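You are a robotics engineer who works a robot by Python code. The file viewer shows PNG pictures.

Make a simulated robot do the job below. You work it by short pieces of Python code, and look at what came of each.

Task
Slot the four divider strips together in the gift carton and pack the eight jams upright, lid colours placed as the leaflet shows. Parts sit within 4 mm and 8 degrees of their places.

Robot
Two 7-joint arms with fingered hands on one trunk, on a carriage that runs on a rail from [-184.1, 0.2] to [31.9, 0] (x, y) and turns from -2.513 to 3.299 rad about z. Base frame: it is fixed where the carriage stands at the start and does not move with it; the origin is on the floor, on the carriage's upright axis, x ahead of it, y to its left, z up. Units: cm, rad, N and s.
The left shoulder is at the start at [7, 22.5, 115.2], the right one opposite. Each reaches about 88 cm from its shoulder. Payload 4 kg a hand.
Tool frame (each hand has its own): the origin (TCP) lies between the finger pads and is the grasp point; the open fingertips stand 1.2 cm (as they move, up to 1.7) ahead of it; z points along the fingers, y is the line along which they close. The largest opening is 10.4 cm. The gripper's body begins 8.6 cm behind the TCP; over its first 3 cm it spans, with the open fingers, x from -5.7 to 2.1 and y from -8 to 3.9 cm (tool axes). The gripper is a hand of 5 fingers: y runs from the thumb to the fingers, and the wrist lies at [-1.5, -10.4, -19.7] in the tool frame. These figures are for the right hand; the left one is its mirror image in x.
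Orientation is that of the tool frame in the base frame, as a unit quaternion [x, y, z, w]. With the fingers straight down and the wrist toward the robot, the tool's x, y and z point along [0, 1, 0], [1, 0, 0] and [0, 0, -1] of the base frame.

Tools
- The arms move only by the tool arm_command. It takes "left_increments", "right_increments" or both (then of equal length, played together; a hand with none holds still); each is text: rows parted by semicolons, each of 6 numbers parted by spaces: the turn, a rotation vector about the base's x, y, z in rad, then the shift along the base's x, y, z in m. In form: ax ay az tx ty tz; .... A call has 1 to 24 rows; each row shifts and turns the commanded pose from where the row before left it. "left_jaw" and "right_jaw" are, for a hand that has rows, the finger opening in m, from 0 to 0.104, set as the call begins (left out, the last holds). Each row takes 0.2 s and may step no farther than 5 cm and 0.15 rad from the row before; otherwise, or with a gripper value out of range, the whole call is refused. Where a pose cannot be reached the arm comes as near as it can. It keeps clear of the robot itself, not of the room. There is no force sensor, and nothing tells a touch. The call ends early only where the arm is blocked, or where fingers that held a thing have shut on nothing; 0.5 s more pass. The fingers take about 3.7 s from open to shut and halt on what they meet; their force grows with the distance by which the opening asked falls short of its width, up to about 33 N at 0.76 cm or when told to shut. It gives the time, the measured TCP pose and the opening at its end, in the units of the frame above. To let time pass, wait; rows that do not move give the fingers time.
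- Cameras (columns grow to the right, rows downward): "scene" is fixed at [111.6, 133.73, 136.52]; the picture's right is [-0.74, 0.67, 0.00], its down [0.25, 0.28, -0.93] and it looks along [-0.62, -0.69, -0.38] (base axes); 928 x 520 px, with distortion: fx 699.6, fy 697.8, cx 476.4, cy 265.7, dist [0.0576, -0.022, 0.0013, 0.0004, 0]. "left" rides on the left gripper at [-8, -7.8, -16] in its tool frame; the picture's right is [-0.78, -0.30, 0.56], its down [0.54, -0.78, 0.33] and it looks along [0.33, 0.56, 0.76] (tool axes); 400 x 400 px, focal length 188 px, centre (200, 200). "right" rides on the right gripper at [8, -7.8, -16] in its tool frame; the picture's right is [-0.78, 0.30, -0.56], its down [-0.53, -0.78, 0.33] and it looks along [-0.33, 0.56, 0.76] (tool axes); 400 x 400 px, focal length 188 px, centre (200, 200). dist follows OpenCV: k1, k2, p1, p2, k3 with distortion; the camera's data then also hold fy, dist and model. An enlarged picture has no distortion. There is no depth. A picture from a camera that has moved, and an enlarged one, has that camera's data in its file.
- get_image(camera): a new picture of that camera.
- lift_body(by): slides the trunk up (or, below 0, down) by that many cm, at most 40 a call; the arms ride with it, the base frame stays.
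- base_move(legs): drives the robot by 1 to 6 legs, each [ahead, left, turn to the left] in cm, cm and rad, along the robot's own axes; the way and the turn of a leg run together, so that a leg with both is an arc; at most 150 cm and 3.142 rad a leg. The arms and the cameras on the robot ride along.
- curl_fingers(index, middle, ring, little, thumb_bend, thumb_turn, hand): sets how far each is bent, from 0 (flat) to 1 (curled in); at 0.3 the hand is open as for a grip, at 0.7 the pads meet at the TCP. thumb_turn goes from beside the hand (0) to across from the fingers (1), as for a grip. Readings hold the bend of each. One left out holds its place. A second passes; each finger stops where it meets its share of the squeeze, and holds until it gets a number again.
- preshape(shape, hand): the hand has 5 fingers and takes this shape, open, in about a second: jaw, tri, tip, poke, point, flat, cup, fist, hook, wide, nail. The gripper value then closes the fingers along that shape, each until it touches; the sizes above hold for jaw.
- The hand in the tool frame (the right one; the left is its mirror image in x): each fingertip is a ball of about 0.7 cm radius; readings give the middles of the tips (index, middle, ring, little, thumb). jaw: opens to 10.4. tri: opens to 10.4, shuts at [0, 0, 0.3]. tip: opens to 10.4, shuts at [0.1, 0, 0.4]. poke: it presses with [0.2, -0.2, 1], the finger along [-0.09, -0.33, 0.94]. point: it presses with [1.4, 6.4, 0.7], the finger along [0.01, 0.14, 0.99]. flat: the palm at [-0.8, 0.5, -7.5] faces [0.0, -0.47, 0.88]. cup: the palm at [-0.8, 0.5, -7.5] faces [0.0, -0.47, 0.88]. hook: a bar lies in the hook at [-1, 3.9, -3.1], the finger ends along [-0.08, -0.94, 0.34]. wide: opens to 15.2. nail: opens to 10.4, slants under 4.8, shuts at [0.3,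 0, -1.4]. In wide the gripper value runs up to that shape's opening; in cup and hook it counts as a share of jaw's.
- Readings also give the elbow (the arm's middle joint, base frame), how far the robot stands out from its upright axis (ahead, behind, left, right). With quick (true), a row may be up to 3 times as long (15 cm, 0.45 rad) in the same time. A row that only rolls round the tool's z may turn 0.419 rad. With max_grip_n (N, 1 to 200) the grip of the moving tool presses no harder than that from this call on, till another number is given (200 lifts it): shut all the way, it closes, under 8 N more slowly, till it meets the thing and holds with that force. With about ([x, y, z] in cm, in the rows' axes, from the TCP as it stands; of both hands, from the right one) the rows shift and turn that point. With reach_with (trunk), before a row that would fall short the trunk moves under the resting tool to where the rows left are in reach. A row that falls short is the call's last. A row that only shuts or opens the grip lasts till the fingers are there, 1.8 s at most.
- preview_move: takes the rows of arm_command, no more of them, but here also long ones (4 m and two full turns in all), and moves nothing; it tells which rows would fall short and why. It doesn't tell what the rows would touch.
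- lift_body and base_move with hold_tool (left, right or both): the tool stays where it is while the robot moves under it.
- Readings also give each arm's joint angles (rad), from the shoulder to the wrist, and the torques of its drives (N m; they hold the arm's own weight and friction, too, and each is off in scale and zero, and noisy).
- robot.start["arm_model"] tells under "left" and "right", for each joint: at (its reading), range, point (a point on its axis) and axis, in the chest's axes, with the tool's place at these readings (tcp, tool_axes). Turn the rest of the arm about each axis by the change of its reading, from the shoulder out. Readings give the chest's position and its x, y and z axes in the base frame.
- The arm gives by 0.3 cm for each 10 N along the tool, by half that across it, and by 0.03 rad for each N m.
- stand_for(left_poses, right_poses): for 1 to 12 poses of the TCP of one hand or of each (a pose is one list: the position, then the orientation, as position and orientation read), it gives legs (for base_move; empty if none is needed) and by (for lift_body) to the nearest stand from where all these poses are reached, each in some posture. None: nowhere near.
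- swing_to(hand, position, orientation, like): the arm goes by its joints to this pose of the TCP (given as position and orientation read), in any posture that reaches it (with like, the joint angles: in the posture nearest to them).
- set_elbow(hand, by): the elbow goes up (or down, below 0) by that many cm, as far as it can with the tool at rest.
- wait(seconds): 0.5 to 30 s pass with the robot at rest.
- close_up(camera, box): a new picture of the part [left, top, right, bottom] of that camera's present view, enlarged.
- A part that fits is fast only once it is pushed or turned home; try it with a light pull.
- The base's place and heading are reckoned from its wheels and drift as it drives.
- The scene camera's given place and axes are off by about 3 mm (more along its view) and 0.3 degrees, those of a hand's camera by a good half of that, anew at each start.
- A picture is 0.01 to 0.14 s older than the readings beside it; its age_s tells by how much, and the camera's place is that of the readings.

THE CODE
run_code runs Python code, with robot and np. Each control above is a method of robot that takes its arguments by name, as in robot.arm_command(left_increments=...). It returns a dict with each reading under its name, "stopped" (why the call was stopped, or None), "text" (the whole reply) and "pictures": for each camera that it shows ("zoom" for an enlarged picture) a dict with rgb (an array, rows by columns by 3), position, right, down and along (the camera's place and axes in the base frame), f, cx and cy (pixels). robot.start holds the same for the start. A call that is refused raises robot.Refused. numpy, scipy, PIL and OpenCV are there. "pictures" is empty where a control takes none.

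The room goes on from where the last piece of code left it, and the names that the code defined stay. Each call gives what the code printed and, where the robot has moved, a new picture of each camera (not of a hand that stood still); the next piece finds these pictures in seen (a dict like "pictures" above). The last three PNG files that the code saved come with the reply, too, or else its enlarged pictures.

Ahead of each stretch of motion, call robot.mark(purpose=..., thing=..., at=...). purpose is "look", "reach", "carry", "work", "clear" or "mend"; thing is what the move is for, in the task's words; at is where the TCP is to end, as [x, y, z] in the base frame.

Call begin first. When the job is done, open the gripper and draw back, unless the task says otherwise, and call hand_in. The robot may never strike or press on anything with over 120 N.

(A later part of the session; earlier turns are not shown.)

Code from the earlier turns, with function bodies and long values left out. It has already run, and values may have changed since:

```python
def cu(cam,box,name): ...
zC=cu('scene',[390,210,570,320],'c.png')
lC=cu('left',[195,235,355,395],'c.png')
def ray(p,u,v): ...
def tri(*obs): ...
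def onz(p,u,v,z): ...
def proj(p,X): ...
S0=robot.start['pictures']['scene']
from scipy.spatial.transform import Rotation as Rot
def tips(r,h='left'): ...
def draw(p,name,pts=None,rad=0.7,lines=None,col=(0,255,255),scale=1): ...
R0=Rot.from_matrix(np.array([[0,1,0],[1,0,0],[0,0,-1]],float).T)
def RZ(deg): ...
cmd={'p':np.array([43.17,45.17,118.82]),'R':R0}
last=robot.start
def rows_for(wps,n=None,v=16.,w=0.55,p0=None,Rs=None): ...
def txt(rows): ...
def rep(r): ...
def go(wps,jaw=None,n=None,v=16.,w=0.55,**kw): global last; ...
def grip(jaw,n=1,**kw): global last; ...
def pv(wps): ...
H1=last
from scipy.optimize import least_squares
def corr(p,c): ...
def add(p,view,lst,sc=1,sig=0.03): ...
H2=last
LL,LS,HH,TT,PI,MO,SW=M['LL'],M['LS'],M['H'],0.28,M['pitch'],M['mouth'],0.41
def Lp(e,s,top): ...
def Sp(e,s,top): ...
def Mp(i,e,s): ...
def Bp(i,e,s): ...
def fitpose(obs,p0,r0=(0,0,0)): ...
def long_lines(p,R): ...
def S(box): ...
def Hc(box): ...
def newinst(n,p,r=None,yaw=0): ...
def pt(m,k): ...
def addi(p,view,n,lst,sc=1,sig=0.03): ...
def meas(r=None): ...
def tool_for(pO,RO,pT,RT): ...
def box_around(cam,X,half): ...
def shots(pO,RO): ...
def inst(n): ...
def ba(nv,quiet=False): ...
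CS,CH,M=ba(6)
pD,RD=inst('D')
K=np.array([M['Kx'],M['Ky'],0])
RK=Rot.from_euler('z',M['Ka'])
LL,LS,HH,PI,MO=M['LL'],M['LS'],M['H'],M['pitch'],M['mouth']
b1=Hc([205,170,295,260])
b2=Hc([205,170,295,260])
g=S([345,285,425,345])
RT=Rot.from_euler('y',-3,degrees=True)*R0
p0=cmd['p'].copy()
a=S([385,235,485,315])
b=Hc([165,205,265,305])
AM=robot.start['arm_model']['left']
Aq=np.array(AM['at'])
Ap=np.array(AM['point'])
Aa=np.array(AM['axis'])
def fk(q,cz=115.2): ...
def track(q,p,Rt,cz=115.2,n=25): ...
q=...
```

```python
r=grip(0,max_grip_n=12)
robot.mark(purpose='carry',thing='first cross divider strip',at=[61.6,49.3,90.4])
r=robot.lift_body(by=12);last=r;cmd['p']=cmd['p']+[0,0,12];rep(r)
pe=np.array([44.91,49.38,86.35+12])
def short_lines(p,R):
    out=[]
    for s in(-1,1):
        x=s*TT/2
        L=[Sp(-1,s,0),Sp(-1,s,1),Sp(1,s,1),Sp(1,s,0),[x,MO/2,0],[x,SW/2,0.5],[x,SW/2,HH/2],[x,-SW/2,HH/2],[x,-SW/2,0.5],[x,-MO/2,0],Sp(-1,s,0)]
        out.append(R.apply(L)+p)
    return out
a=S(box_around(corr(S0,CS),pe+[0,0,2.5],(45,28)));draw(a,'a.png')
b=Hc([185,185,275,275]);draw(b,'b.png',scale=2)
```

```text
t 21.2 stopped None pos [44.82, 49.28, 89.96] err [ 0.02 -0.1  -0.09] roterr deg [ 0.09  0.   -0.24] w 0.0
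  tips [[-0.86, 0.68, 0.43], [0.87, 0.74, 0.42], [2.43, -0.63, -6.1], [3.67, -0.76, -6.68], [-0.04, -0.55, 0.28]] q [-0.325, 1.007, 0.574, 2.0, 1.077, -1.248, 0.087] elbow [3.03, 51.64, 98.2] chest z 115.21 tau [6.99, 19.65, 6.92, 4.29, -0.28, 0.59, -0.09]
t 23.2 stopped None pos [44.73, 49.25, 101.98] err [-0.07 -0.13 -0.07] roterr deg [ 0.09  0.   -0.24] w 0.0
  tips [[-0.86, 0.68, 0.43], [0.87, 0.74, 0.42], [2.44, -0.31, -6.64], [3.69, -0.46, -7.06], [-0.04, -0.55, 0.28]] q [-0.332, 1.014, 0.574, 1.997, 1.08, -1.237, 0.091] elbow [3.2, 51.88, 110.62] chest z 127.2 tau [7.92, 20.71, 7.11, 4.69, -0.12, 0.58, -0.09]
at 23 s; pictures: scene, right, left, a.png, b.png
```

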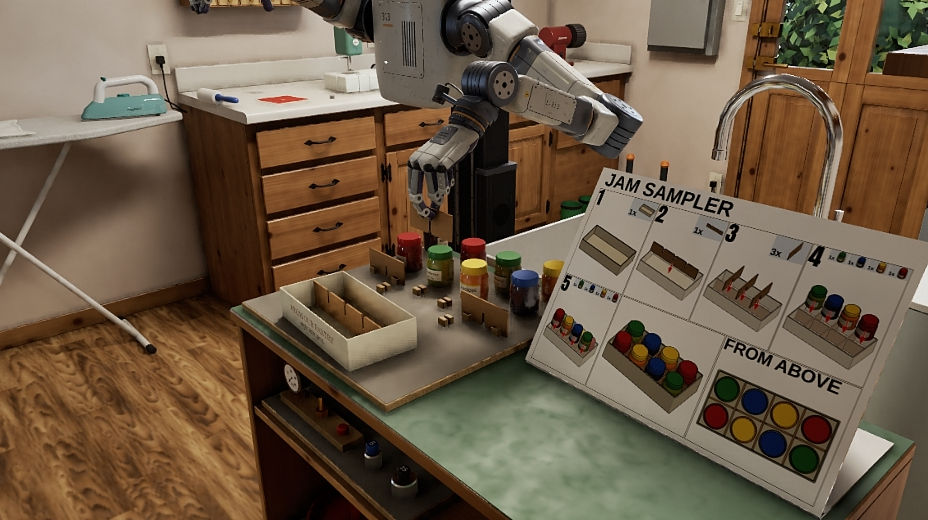

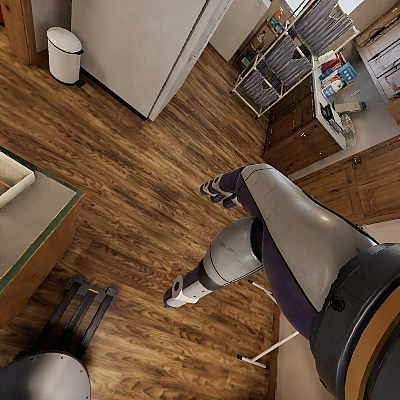

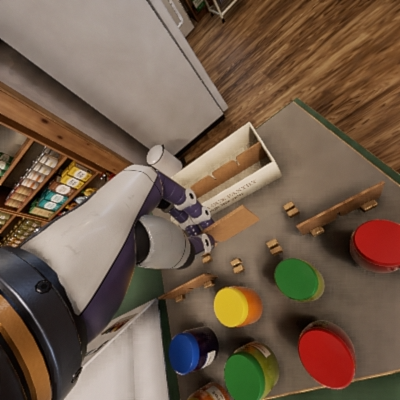

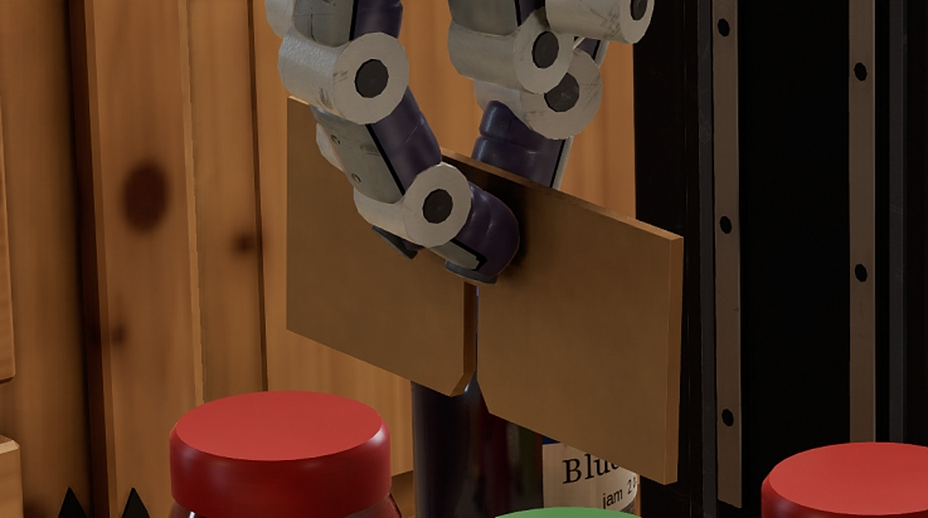

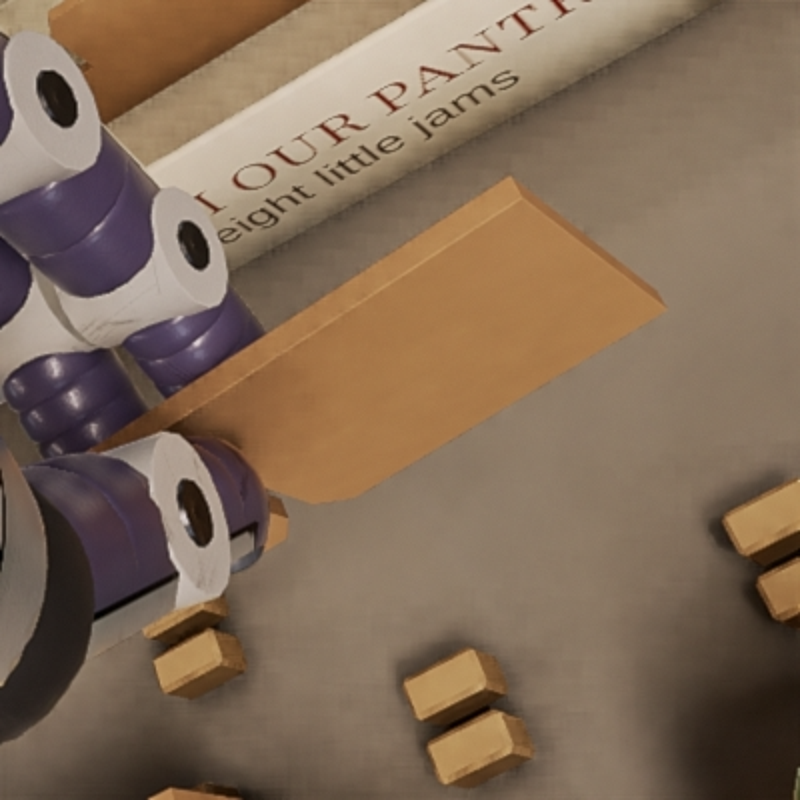

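```python
def Sm(e,s): return np.array([s*TT/2,e*MO/2,0])
def St(e,s): return np.array([s*TT/2,e*SW/2,HH/2])
def fitpose(obs,p0,R0_=None,fixed=()):
    R0_=R0_ if R0_ is not None else Rot.identity()
    def res(x):
        R=Rot.from_rotvec(x[3:6])*R0_;r=[x[6:9]/0.003*0.03,x[9:12]/0.05*0.03]
        for lst,mv in((obs,1),(fixed,0)):
            for q,P,(u,v) in lst:
                hand=q['rgb'].shape[1]==400;sc=2 if hand else 1
                if hand: q=corr(q,x[6:12])
                X=R.apply(P)+x[:3] if mv else np.array(P)
                r.append((proj(q,X)[0]-[u/sc,v/sc])*((X-q['position'])@q['along'])/q['f'])
        return np.concatenate(r)
    s=least_squares(res,np.r_[p0,np.zeros(9)],loss='soft_l1',f_scale=0.05)
    R=Rot.from_rotvec(s.x[3:6])*R0_;print('pos',s.x[:3],'euler xyz',R.as_euler('xyz',degrees=True),'view',np.degrees(s.x[6:9]),'res',s.fun[6:])
    return s.x[:3],R
pE,RE=fitpose([(a,Sp(-1,1,1),(288,98)),(a,Sp(-1,1,0),(287,329)),(a,Sp(1,1,1),(670,240)),(a,Sp(1,-1,1),(683,237)),(a,Sp(1,1,0),(665,485)),(a,Sp(1,-1,0),(678,481)),(a,Sm(-1,1),(451,396)),(a,Sm(1,1),(490,413)),
 (b,Sp(-1,1,1),(511,176)),(b,Sp(-1,-1,1),(523,197)),(b,Sp(-1,-1,0),(668,309)),(b,Sm(-1,-1),(352,499))],pe)
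FL=86.75
def slot(i,z): return pD*[1,1,0]+RD.apply([0,i*PI,0])*[1,1,0]+[0,0,z]
RX=RK*Rot.from_euler('z',90,degrees=True)
p,q=tool_for(pE,RE,slot(0,91.9)+[0.04,0,0],RX);print(p,(q*RZ(86).inv()).as_euler('xyz',degrees=True))
pv([(p+[0,0,1.5],q),(p,q),(p-[0,0,5.2],q)])
```

```text
pos [44.91 49.4  98.25] euler xyz [-0.86 -1.9   0.96] view [-0.12  0.06 -0.01] res [-0.01 -0.    0.01  0.01  0.01 -0.    0.   -0.   -0.   -0.01 -0.01 -0.   -0.01  0.01  0.01 -0.   -0.01  0.   -0.01  0.01  0.    0.02  0.03 -0.01]
[61.79 49.39 95.66] [ 1.14  0.75 -1.1 ]
every row is in reach
left fingertips at the last pose, as now bent (base frame): [[62.7, 49.9, 90.0], [60.9, 50.1, 90.1], [59.3, 49.0, 97.1], [58.1, 49.0, 97.6], [61.7, 48.7, 90.1]]
at 23 s; pictures: scene
```

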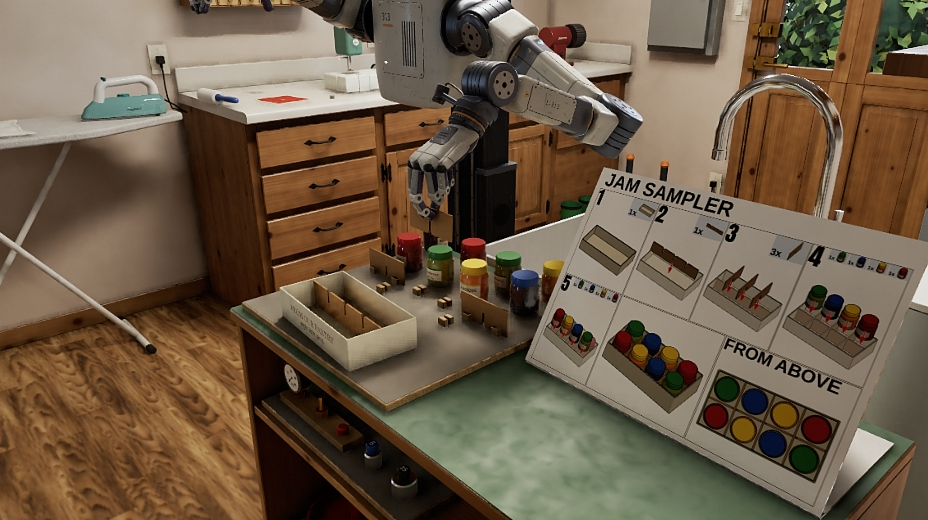

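```python
r=go([(p+[0,0,1.5],q),(p,q)])
def shots2(pe,Re):
    Lc=corr(robot.get_image(camera='left')['pictures']['left'],CH)
    a=S(box_around(corr(S0,CS),pe+[0,0,1],(58,33)));draw(a,'a.png')
    b=Hc([185,185,285,285]);draw(b,'b.png',scale=2)
    for q_,sc in((a,1),(b,2)):
        print([((e,s,t),(proj(q_,Re.apply(Sp(e,s,t))+pe)[0]*sc).round().tolist()) for e in(-1,1) for s in (-1,1) for t in (0,1)])
    return a,b
a,b=shots2(slot(0,91.9)+[0.04,0,0],RX)
```

```text
t 27.0 stopped None pos [61.74, 49.26, 95.62] err [-0.05 -0.13 -0.04] roterr deg [-0.09 -0.09 -0.05] w 0.0
  tips [[-0.86, 0.68, 0.43], [0.87, 0.74, 0.42], [2.44, -0.31, -6.64], [3.69, -0.46, -7.06], [-0.04, -0.55, 0.28]] q [0.764, 0.569, -0.344, 1.229, -0.007, -1.808, 1.384] elbow [28.81, 40.39, 107.52] chest z 127.2 tau [21.57, 11.2, 4.13, 7.19, -1.22, 0.2, -0.13]
[((-1, -1, 0), [219.0, 382.0]), ((-1, -1, 1), [198.0, 169.0]), ((-1, 1, 0), [226.0, 387.0]), ((-1, 1, 1), [205.0, 174.0]), ((1, -1, 0), [701.0, 243.0]), ((1, -1, 1), [689.0, 39.0]), ((1, 1, 0), [708.0, 247.0]), ((1, 1, 1), [696.0, 43.0])]
[((-1, -1, 0), [604.0, 274.0]), ((-1, -1, 1), [474.0, 172.0]), ((-1, 1, 0), [594.0, 257.0]), ((-1, 1, 1), [464.0, 153.0]), ((1, -1, 0), [23.0, 617.0]), ((1, -1, 1), [-178.0, 588.0]), ((1, 1, 0), [19.0, 600.0]), ((1, 1, 1), [-181.0, 569.0])]
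at 27 s; pictures: scene, left, a.png, b.png
```

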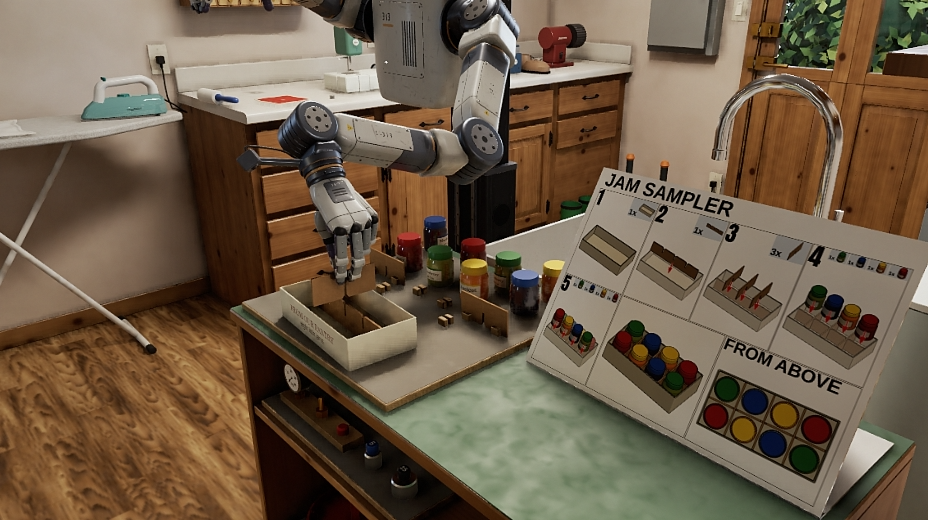

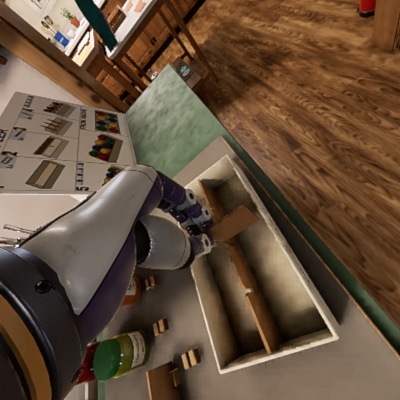

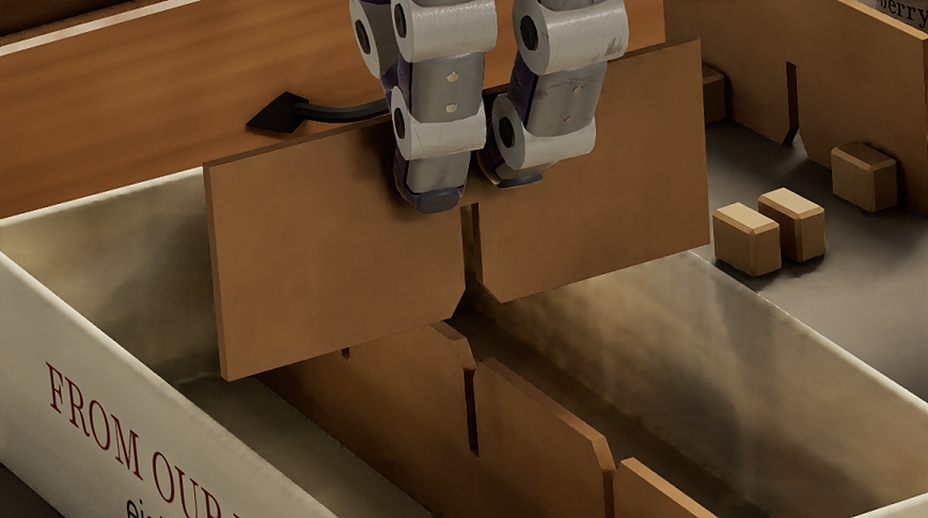

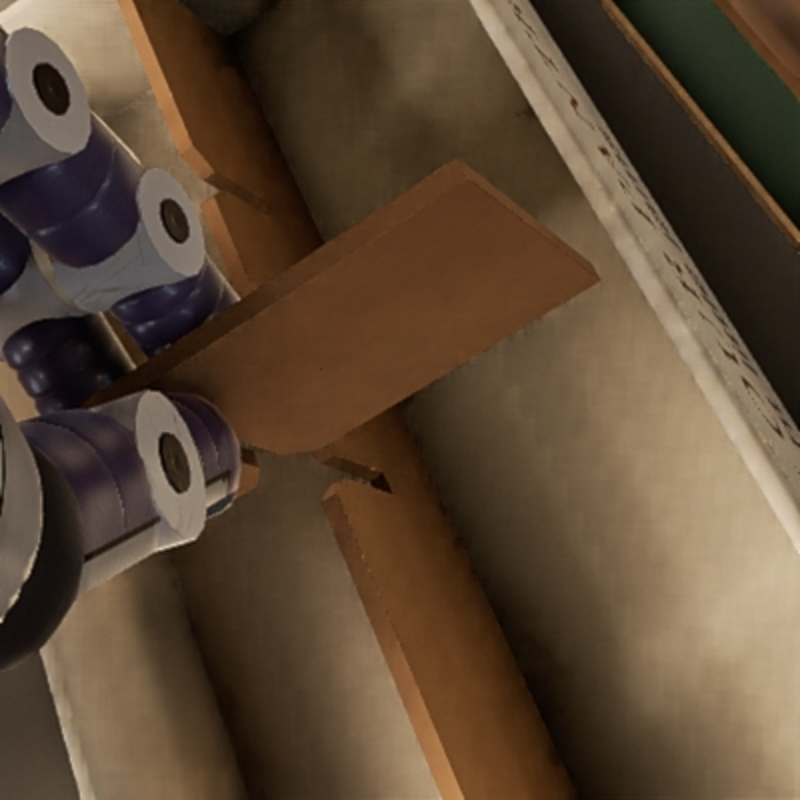

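```python
c=Hc([212,265,347,400]);draw(c,'c.png',scale=2)
def W(P): return RD.apply(P)+pD
def KC(*k): return pt(M,('in','K',k))
for n,X in [('L-1,1',W(Lp(-1,1,1))),('L-1,-1',W(Lp(-1,-1,1))),('M',W(Mp(-1,-1,1))),('M',W(Mp(-1,1,1))),('C1',KC('C',1,-1,1)),('C-1',KC('C',-1,-1,1)),('I1',KC('I',1,-1,1)),('I-1',KC('I',-1,-1,1))]: print(n,proj(c,X)*2)
print(proj(a,W(Mp(1,-1,1))),proj(a,W(Mp(1,1,1))),proj(b,W(Mp(0,-1,1)))*2,proj(b,W(Mp(0,-1,-1)))*2)
```

```text
L-1,1 [[352.54 516.93]]
L-1,-1 [[335.56 522.24]]
M [[211.19 182.37]]
M [[183.1  115.89]]
C1 [[750.86 436.44]]
C-1 [[ 46.34 647.07]]
I1 [[714.06 417.69]]
I-1 [[ 53.85 620.99]]
[[591.76 437.26]] [[621.24 457.73]] [[334.37 491.29]] [[318.86 500.14]]
at 27 s; pictures: c.png
```

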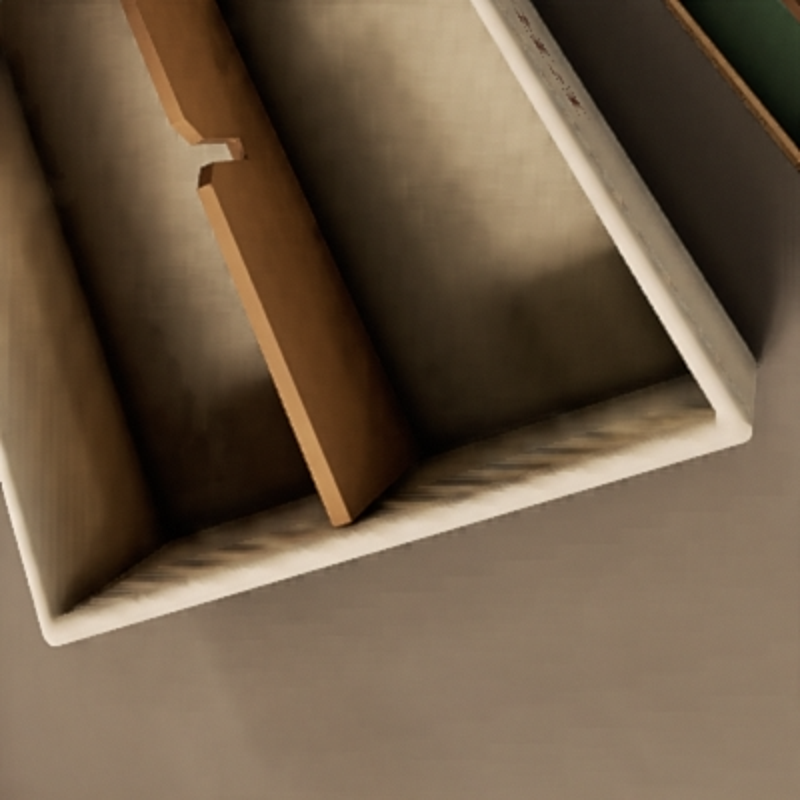

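```python
pF,RF=fitpose([(a,Sp(-1,1,1),(209,167)),(a,Sp(-1,-1,1),(202,164)),(a,Sp(-1,1,0),(228,381)),(a,Sp(1,1,1),(699,39)),(a,Sp(1,1,0),(710,244)),(a,Sm(-1,1),(451,318)),(a,Sm(1,1),(502,303)),
 (b,Sp(-1,1,1),(458,158)),(b,Sp(-1,-1,1),(469,177)),(b,Sp(-1,-1,0),(600,278)),(b,Sm(-1,-1),(316,450))],slot(0,91.9),RX,
 fixed=[(c,W(Lp(-1,1,1)),(352,521)),(c,W(Lp(-1,-1,1)),(334,527)),(c,W(Mp(-1,-1,1)),(211,185)),(c,W(Mp(-1,-1,-1)),(197,191)),(c,W(Mp(-1,1,1)),(184,118)),(c,KC('C',1,-1,1),(754,437)),(c,KC('C',-1,-1,1),(47,647)),(c,KC('I',1,-1,1),(717,416)),(b,W(Mp(0,-1,1)),(336,493)),(b,W(Mp(0,-1,-1)),(321,502))])
def relK(p,R): print('in carton',RK.inv().apply(p-K),'rot',np.degrees((R*RX.inv()).as_rotvec()))
relK(pF,RF);print(RK.inv().apply(slot(0,0)-K))
```

```text
pos [61.57 49.38 91.96] euler xyz [-0.18  0.07 85.92] view [ 0.06 -0.01 -0.06] res [-0.01  0.02 -0.   -0.01  0.01  0.01 -0.    0.01 -0.   -0.02 -0.01 -0.   -0.01  0.   -0.01  0.01 -0.02  0.01 -0.    0.02  0.01 -0.04  0.02 -0.02
  0.04 -0.03  0.02 -0.02  0.02 -0.01 -0.   -0.01 -0.02  0.03 -0.01  0.04 -0.02  0.06 -0.01 -0.   -0.02 -0.  ]
in carton [-0.14 -0.03 91.96] rot [-0.08 -0.17  0.06]
[-0.1  0.   0. ]
at 27 s; pictures: none, as the robot has not moved
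```

```python
p0=cmd['p'].copy()
r=go([(p0+[0.12,0.03,-0.3],None),(p0+[0.13,0.03,-2.6],None)],n=6)
pe=pF+[0.11,0.03,-2.6]
a=S([295,262,411,328]);draw(a,'a.png',lines=short_lines(pe,RF)[1:]+long_lines(pD,RD)[1:])
b=Hc([185,185,285,285]);draw(b,'b.png',scale=2)
```

```text
t 28.5 stopped None pos [61.98, 49.35, 93.12] err [ 0.06 -0.07  0.06] roterr deg [-0.09 -0.09 -0.05] w 0.0
  tips [[-0.86, 0.68, 0.43], [0.87, 0.74, 0.42], [2.44, -0.31, -6.64], [3.69, -0.46, -7.06], [-0.04, -0.55, 0.28]] q [0.749, 0.565, -0.37, 1.185, 0.005, -1.754, 1.419] elbow [28.26, 40.16, 107.12] chest z 127.08 tau [21.68, 10.2, 4.14, 6.73, -1.33, 0.19, -0.09]
at 29 s; pictures: scene, left, a.png, b.png
```

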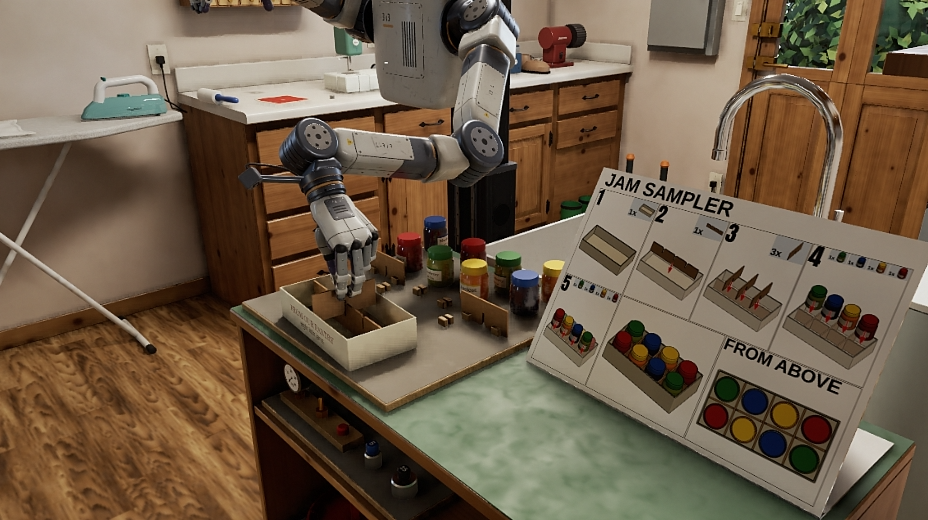

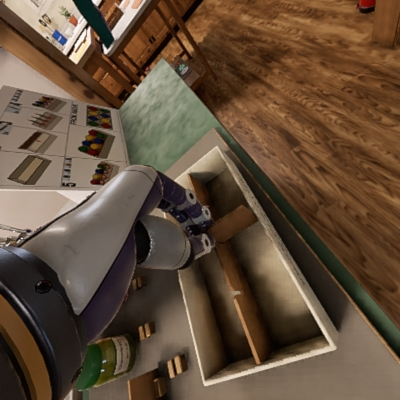

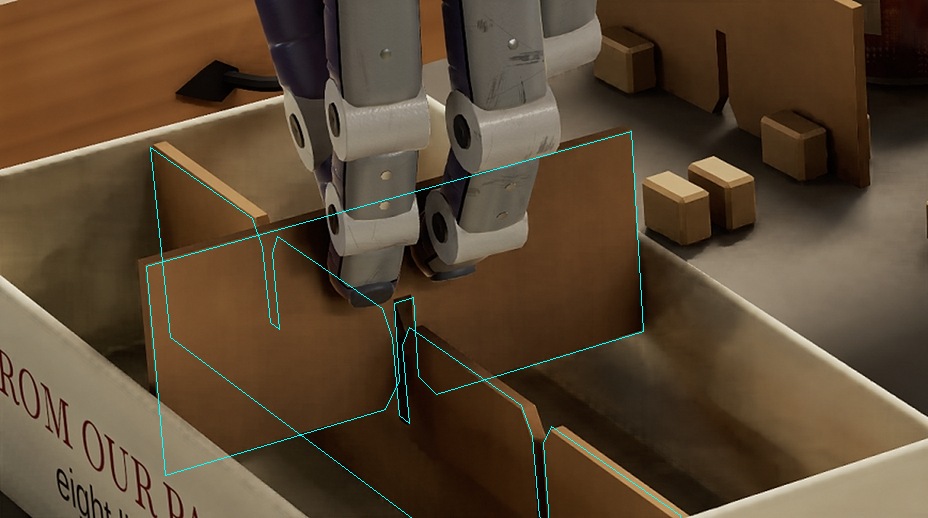

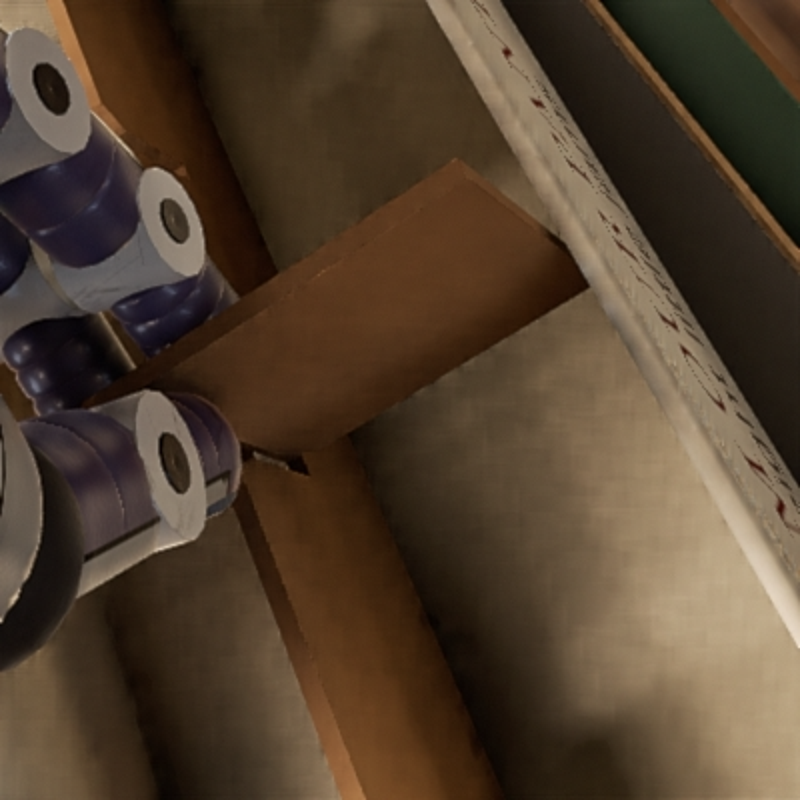

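```python
r=go([(cmd['p']+[-0.04,0,-0.75],None)],n=3)
robot.mark(purpose='clear',thing='first cross divider strip',at=(cmd['p']+[0,0,4]).tolist())
r=grip(1.6)
pe=slot(0,FL)
a=S([295,272,411,338]);draw(a,'a.png',lines=short_lines(pe,RX)[1:]+long_lines(pD,RD)[1:]);draw(a,'c.png')
b=Hc([185,185,285,285]);draw(b,'b.png',scale=2)
```

```text
t 29.4 stopped None pos [61.8, 49.26, 92.38] err [-0.08 -0.16  0.07] roterr deg [-0.09 -0.09 -0.05] w 0.0
  tips [[-0.86, 0.68, 0.43], [0.87, 0.74, 0.42], [2.44, -0.31, -6.64], [3.69, -0.46, -7.06], [-0.04, -0.55, 0.28]] q [0.738, 0.562, -0.37, 1.176, 0.002, -1.74, 1.426] elbow [27.8, 39.85, 106.75] chest z 127.08 tau [21.42, 10.46, 4.14, 7.31, -1.36, 0.1, -0.08]
t 30.8 stopped None pos [61.8, 49.26, 92.4] err [-0.08 -0.16  0.09] roterr deg [-0.09 -0.09 -0.05] w 1.52
  tips [[-0.93, 1.5, 0.36], [0.85, 1.53, 0.36], [2.54, -0.59, -5.68], [3.62, -0.82, -6.14], [0.03, -1.73, 0.31]] q [0.738, 0.562, -0.37, 1.176, 0.002, -1.74, 1.426] elbow [27.8, 39.85, 106.75] chest z 127.08 tau [21.85, 11.08, 4.09, 7.01, -1.27, 0.12, -0.12]
at 31 s; pictures: scene, left, a.png, c.png, b.png
```

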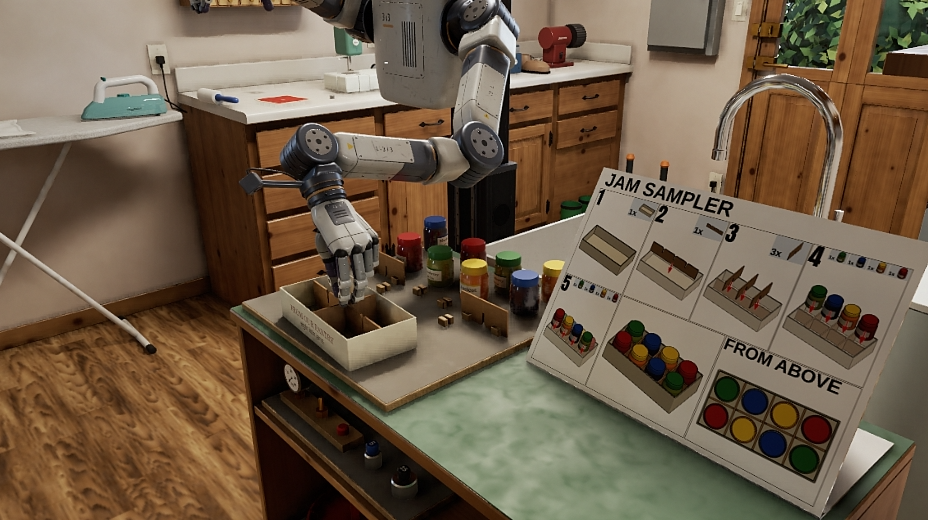

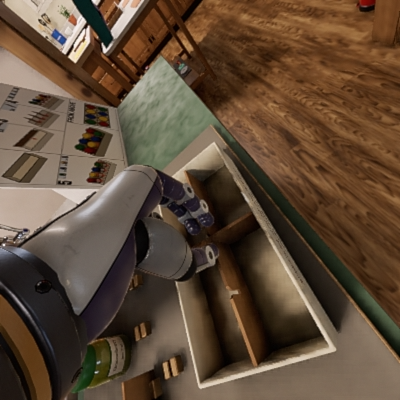

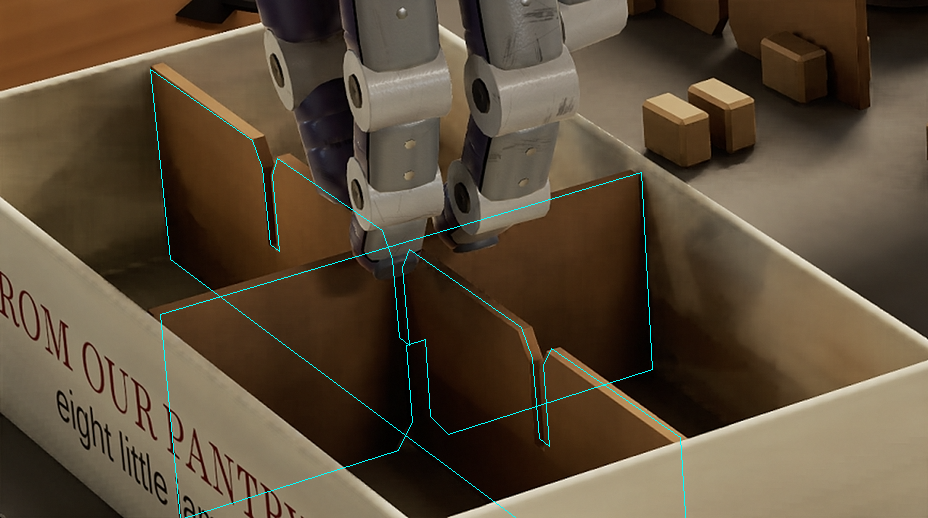

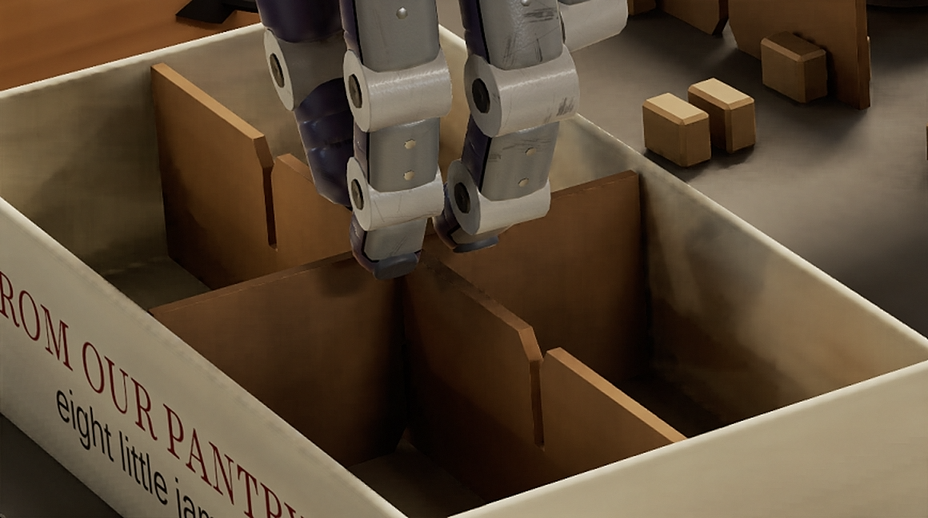

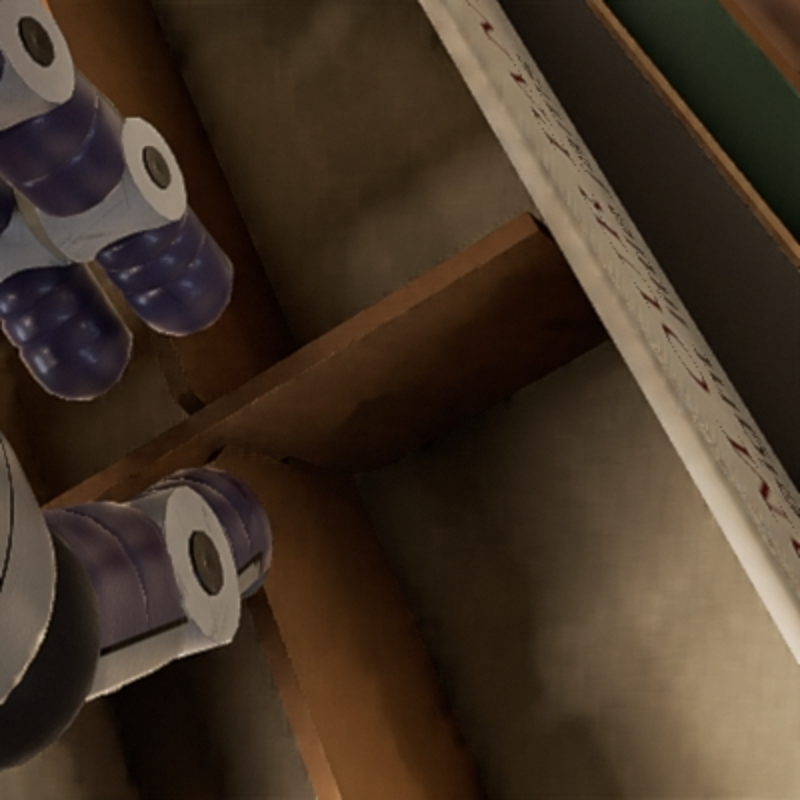

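```python
pm,Rm=meas()
for n,ua,ub in [('thumb IP',(276,67),(206,562)),('index DIP',(358,195),(157,166)),('index PIP',(358,91),(36,41))]:
    X,e_=tri((a,*ua),(b,ub[0]/2,ub[1]/2));print(n,Rm.inv().apply(X-pm),e_)
Sc=corr(seen['scene'],CS);Lc=corr(seen['left'],CH)
o,d_=ray(Sc,604,168);print('leaflet top',o+d_*(73.2-o[1])/d_[1], onz(Sc,528,362,85.35))
zCc=corr(zC,CS)
J={}
for n,u in [('R1',(130,123)),('G1',(276,184)),('R2',(433,150)),('Y1',(437,251)),('G2',(597,214)),('B2',(676,303)),('B1',(253,42)),('Y2',(820,258))]:
    J[n]=onz(zCc,*u,92.8);print(n,J[n])
lCc=corr(lC,CH)
for n,ua,ub in [('R1',(130,123),(338,58)),('G1',(276,184),(222,107)),('R2',(433,150),(259,210)),('Y1',(437,251),(125,149)),('G2',(597,214),(149,247)),('B2',(676,303),(52,221)),('Y2',(820,258),(75,321))]:
    print(n,tri((zCc,*ua),(lCc,*ub)))
```

```text
thumb IP [-0.93 -2.69 -1.67] [0.08, 0.08]
index DIP [-1.76  2.33 -0.95] [0.07, 0.07]
index PIP [-1.92  3.12 -3.38] [0.08, 0.08]
leaflet top [ 31.53  73.2  111.43] [46.66 73.65 85.35]
R1 [39.3  35.88 92.8 ]
G1 [39.29 44.88 92.8 ]
R2 [32.49 46.09 92.8 ]
Y1 [39.26 53.83 92.8 ]
G2 [32.53 55.08 92.8 ]
B2 [36.35 62.8  92.8 ]
B1 [29.41 31.34 92.8 ]
Y2 [29.65 63.37 92.8 ]
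R1 (array([39.19, 35.81, 92.75]), [0.04, 0.04])
G1 (array([39.21, 44.78, 92.75]), [0.0, 0.0])
R2 (array([32.4 , 45.95, 92.73]), [0.02, 0.02])
Y1 (array([39.16, 53.67, 92.71]), [0.03, 0.03])
G2 (array([32.4, 54.9, 92.7]), [0.04, 0.04])
B2 (array([36.26, 62.61, 92.68]), [0.08, 0.08])
Y2 (array([29.48, 63.19, 92.69]), [0.03, 0.03])
at 31 s; pictures: none, as the robot has not moved
```

```python
robot.mark(purpose='reach',thing='second cross divider strip',at=[44.8,62.38,90.15])
p0=cmd['p'].copy()
r=go([(p0+[0,0,2.5],None),((44.8,62.38,94.5),RT),((44.8,62.38,90.15),RT)])
a=S([440,255,540,345]);draw(a,'c.png',tips(last))
assert r['stopped'] is None and np.linalg.norm(meas()[0]-cmd['p'])<0.3
r=grip(0,max_grip_n=12)
robot.mark(purpose='carry',thing='second cross divider strip',at=[62.1,54.8,92.3])
r=go([(cmd['p']+[0,0,8],None)],v=12)
pe=np.array([44.91,62.34,86.35+8])
a,b=shots2(pe,Rot.identity())
```

```text
t 34.8 stopped None pos [44.61, 62.25, 90.23] err [-0.19 -0.13  0.08] roterr deg [-0.25  0.16  0.16] w 1.52
  tips [[-0.93, 1.5, 0.36], [0.85, 1.53, 0.36], [2.47, -0.71, -5.61], [3.62, -0.82, -6.14], [0.05, -1.58, 0.27]] q [-0.398, 1.117, 0.384, 1.449, 1.408, -0.81, -0.382] elbow [3.46, 53.43, 113.25] chest z 127.25 tau [7.84, 22.97, 7.38, 3.72, 0.03, 0.68, -0.1]
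t 36.0 stopped None pos [44.62, 62.25, 90.21] err [-0.18 -0.13  0.06] roterr deg [-0.25  0.16  0.16] w 0.0
  tips [[-0.89, 0.74, 0.37], [0.92, 0.79, 0.41], [2.49, -0.69, -5.87], [3.55, -0.85, -6.48], [0.02, -0.61, 0.29]] q [-0.396, 1.117, 0.382, 1.449, 1.408, -0.81, -0.38] elbow [3.46, 53.43, 113.25] chest z 127.25 tau [7.04, 22.76, 7.62, 3.8, 0.18, 0.6, -0.12]
t 37.6 stopped None pos [44.68, 62.36, 98.11] err [-0.12 -0.02 -0.04] roterr deg [-0.17  0.08  0.32] w 0.0
  tips [[-0.89, 0.74, 0.37], [0.91, 0.62, 0.46], [2.5, -0.5, -6.55], [3.7, -0.49, -6.97], [0.0, -0.7, 0.32]] q [-0.504, 1.178, 0.614, 1.55, 1.415, -0.96, -0.291] elbow [2.66, 54.17, 116.05] chest z 127.27 tau [7.12, 23.44, 7.75, 3.34, 0.27, 0.56, -0.09]
[((-1, -1, 0), [294.0, 234.0]), ((-1, -1, 1), [293.0, 31.0]), ((-1, 1, 0), [284.0, 238.0]), ((-1, 1, 1), [282.0, 34.0]), ((1, -1, 0), [658.0, 392.0]), ((1, -1, 1), [662.0, 177.0]), ((1, 1, 0), [647.0, 396.0]), ((1, 1, 1), [651.0, 181.0])]
[((-1, -1, 0), [622.0, 290.0]), ((-1, -1, 1), [496.0, 176.0]), ((-1, 1, 0), [613.0, 273.0]), ((-1, 1, 1), [486.0, 157.0]), ((1, -1, 0), [30.0, 616.0]), ((1, -1, 1), [-168.0, 573.0]), ((1, 1, 0), [26.0, 599.0]), ((1, 1, 1), [-171.0, 554.0])]
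at 38 s; pictures: scene, left, c.png, a.png, b.png
```

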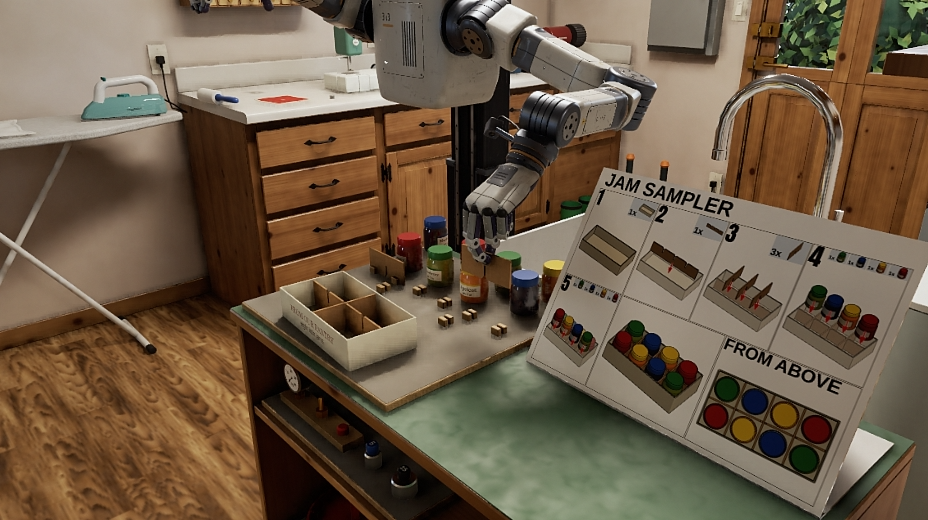

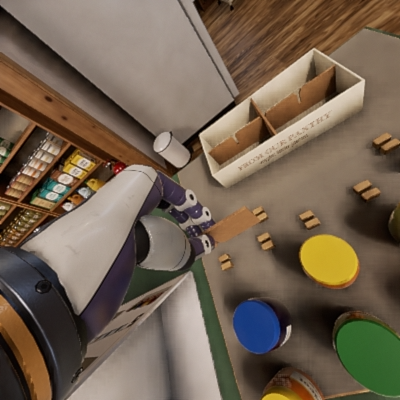

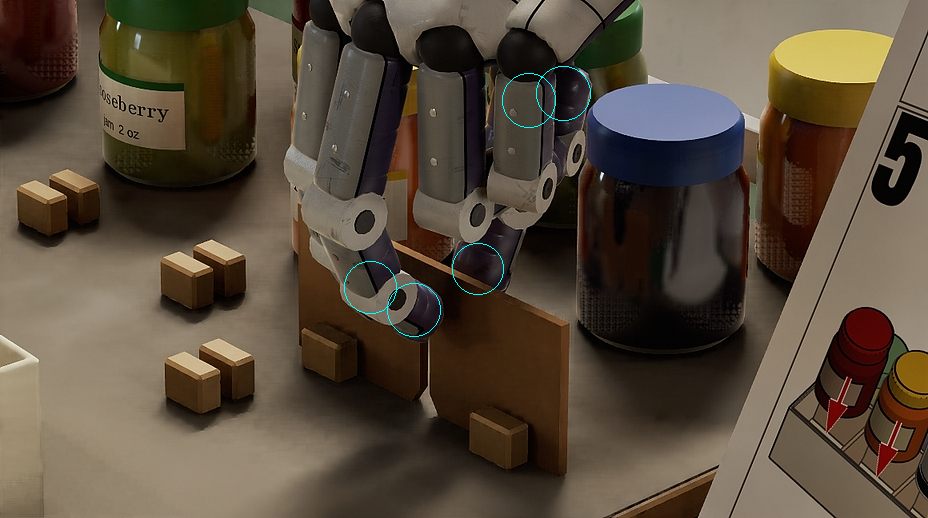

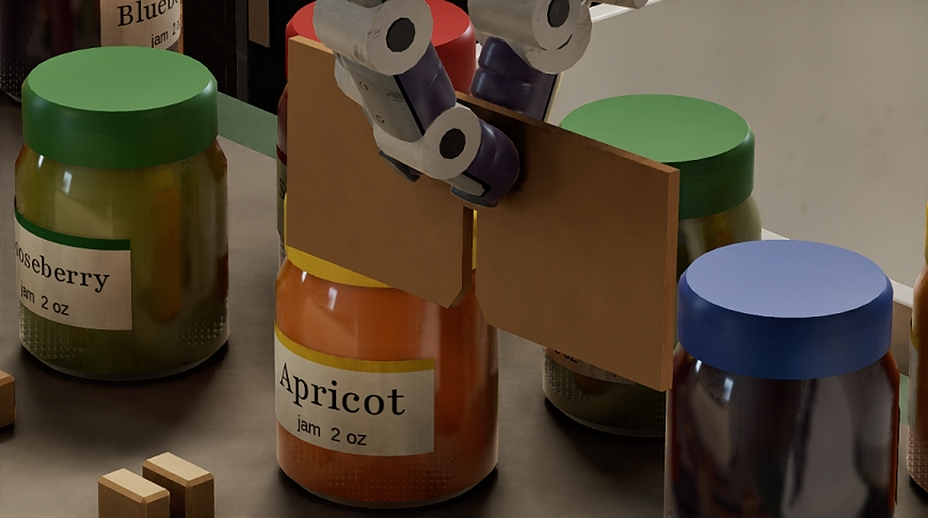

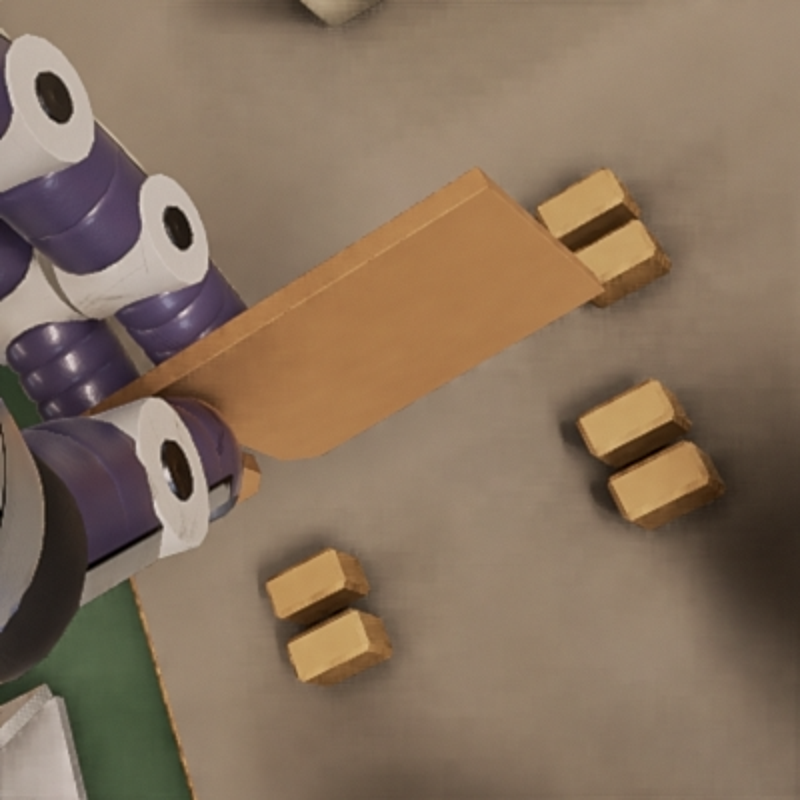

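```python
pE,RE=fitpose([(a,Sp(-1,1,1),(287,39)),(a,Sp(-1,-1,1),(297,36)),(a,Sp(-1,1,0),(286,243)),(a,Sp(1,1,1),(668,174)),(a,Sp(1,-1,1),(680,171)),(a,Sp(1,1,0),(661,391)),(a,Sp(1,-1,0),(672,387)),(a,Sm(-1,1),(449,308)),(a,Sm(1,1),(487,323)),
 (b,Sp(-1,1,1),(478,166)),(b,Sp(-1,-1,1),(488,186)),(b,Sp(-1,-1,0),(606,291)),(b,Sm(-1,-1),(319,457))],pe)
p,q=tool_for(pE,RE,slot(1,91.9)+[0.08,0,0],RX);print(p,(q*RZ(86).inv()).as_euler('xyz',degrees=True))
assert np.linalg.norm(pE-pe)<0.6
r=go([(p+[0,0,1.2],q),(p,q)])
a,b=shots2(slot(1,91.9)+[0.05,0,0],RX)
c=Hc([212,265,347,400]);draw(c,'c.png',scale=2)
for n,X in [('L-1,1',W(Lp(-1,1,1))),('L-1,-1',W(Lp(-1,-1,1))),('M',W(Mp(-1,-1,1))),('M',W(Mp(-1,1,1))),('C1',KC('C',1,-1,1)),('I1',KC('I',1,-1,1))]: print(n,proj(c,X)*2)
print(proj(a,W(Mp(1,-1,1))),proj(a,W(Mp(1,1,1))),proj(b,W(Mp(1,-1,1)))*2,proj(b,W(Mp(1,-1,-1)))*2,proj(b,W(Lp(1,1,1)))*2)
```

```text
pos [44.86 62.52 94.36] euler xyz [ 0.83 -1.68  1.67] view [ 0.    0.09 -0.05] res [ 0.   -0.01  0.01 -0.01  0.    0.03  0.01 -0.01 -0.02 -0.02  0.01  0.01 -0.    0.01 -0.02 -0.    0.01  0.01 -0.02  0.   -0.01 -0.01 -0.01  0.01
  0.04 -0.01]
[62.19 54.88 95.67] [ 1.28 -0.97 -1.82]
t 41.1 stopped None pos [62.19, 54.77, 95.73] err [ 0.   -0.11  0.06] roterr deg [-0.16 -0.08  0.19] w 0.0
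  tips [[-0.89, 0.74, 0.37], [0.96, 0.6, 0.4], [2.51, -0.38, -6.58], [3.7, -0.49, -6.97], [0.0, -0.7, 0.32]] q [0.815, 0.702, -0.456, 1.136, 0.152, -1.672, 1.408] elbow [27.58, 43.91, 110.07] chest z 127.28 tau [21.27, 12.27, 4.85, 6.57, -1.32, 0.22, -0.09]
[((-1, -1, 0), [214.0, 384.0]), ((-1, -1, 1), [194.0, 164.0]), ((-1, 1, 0), [221.0, 390.0]), ((-1, 1, 1), [202.0, 170.0]), ((1, -1, 0), [706.0, 234.0]), ((1, -1, 1), [696.0, 24.0]), ((1, 1, 0), [714.0, 239.0]), ((1, 1, 1), [703.0, 28.0])]
[((-1, -1, 0), [598.0, 281.0]), ((-1, -1, 1), [479.0, 175.0]), ((-1, 1, 0), [588.0, 264.0]), ((-1, 1, 1), [468.0, 156.0]), ((1, -1, 0), [18.0, 622.0]), ((1, -1, 1), [-176.0, 588.0]), ((1, 1, 0), [14.0, 605.0]), ((1, 1, 1), [-180.0, 569.0])]
L-1,1 [[ 586.71 1071.58]]
L-1,-1 [[ 564.4  1075.03]]
M [[378.   583.51]]
M [[338.12 490.25]]
C1 [[1130.97 1062.1 ]]
I1 [[1076.99 1026.05]]
[[451.46 335.36]] [[480.94 355.83]] [[328.05 496.17]] [[312.56 504.99]] [[197.45 190.77]]
at 41 s; pictures: scene, left, a.png, b.png, c.png
```

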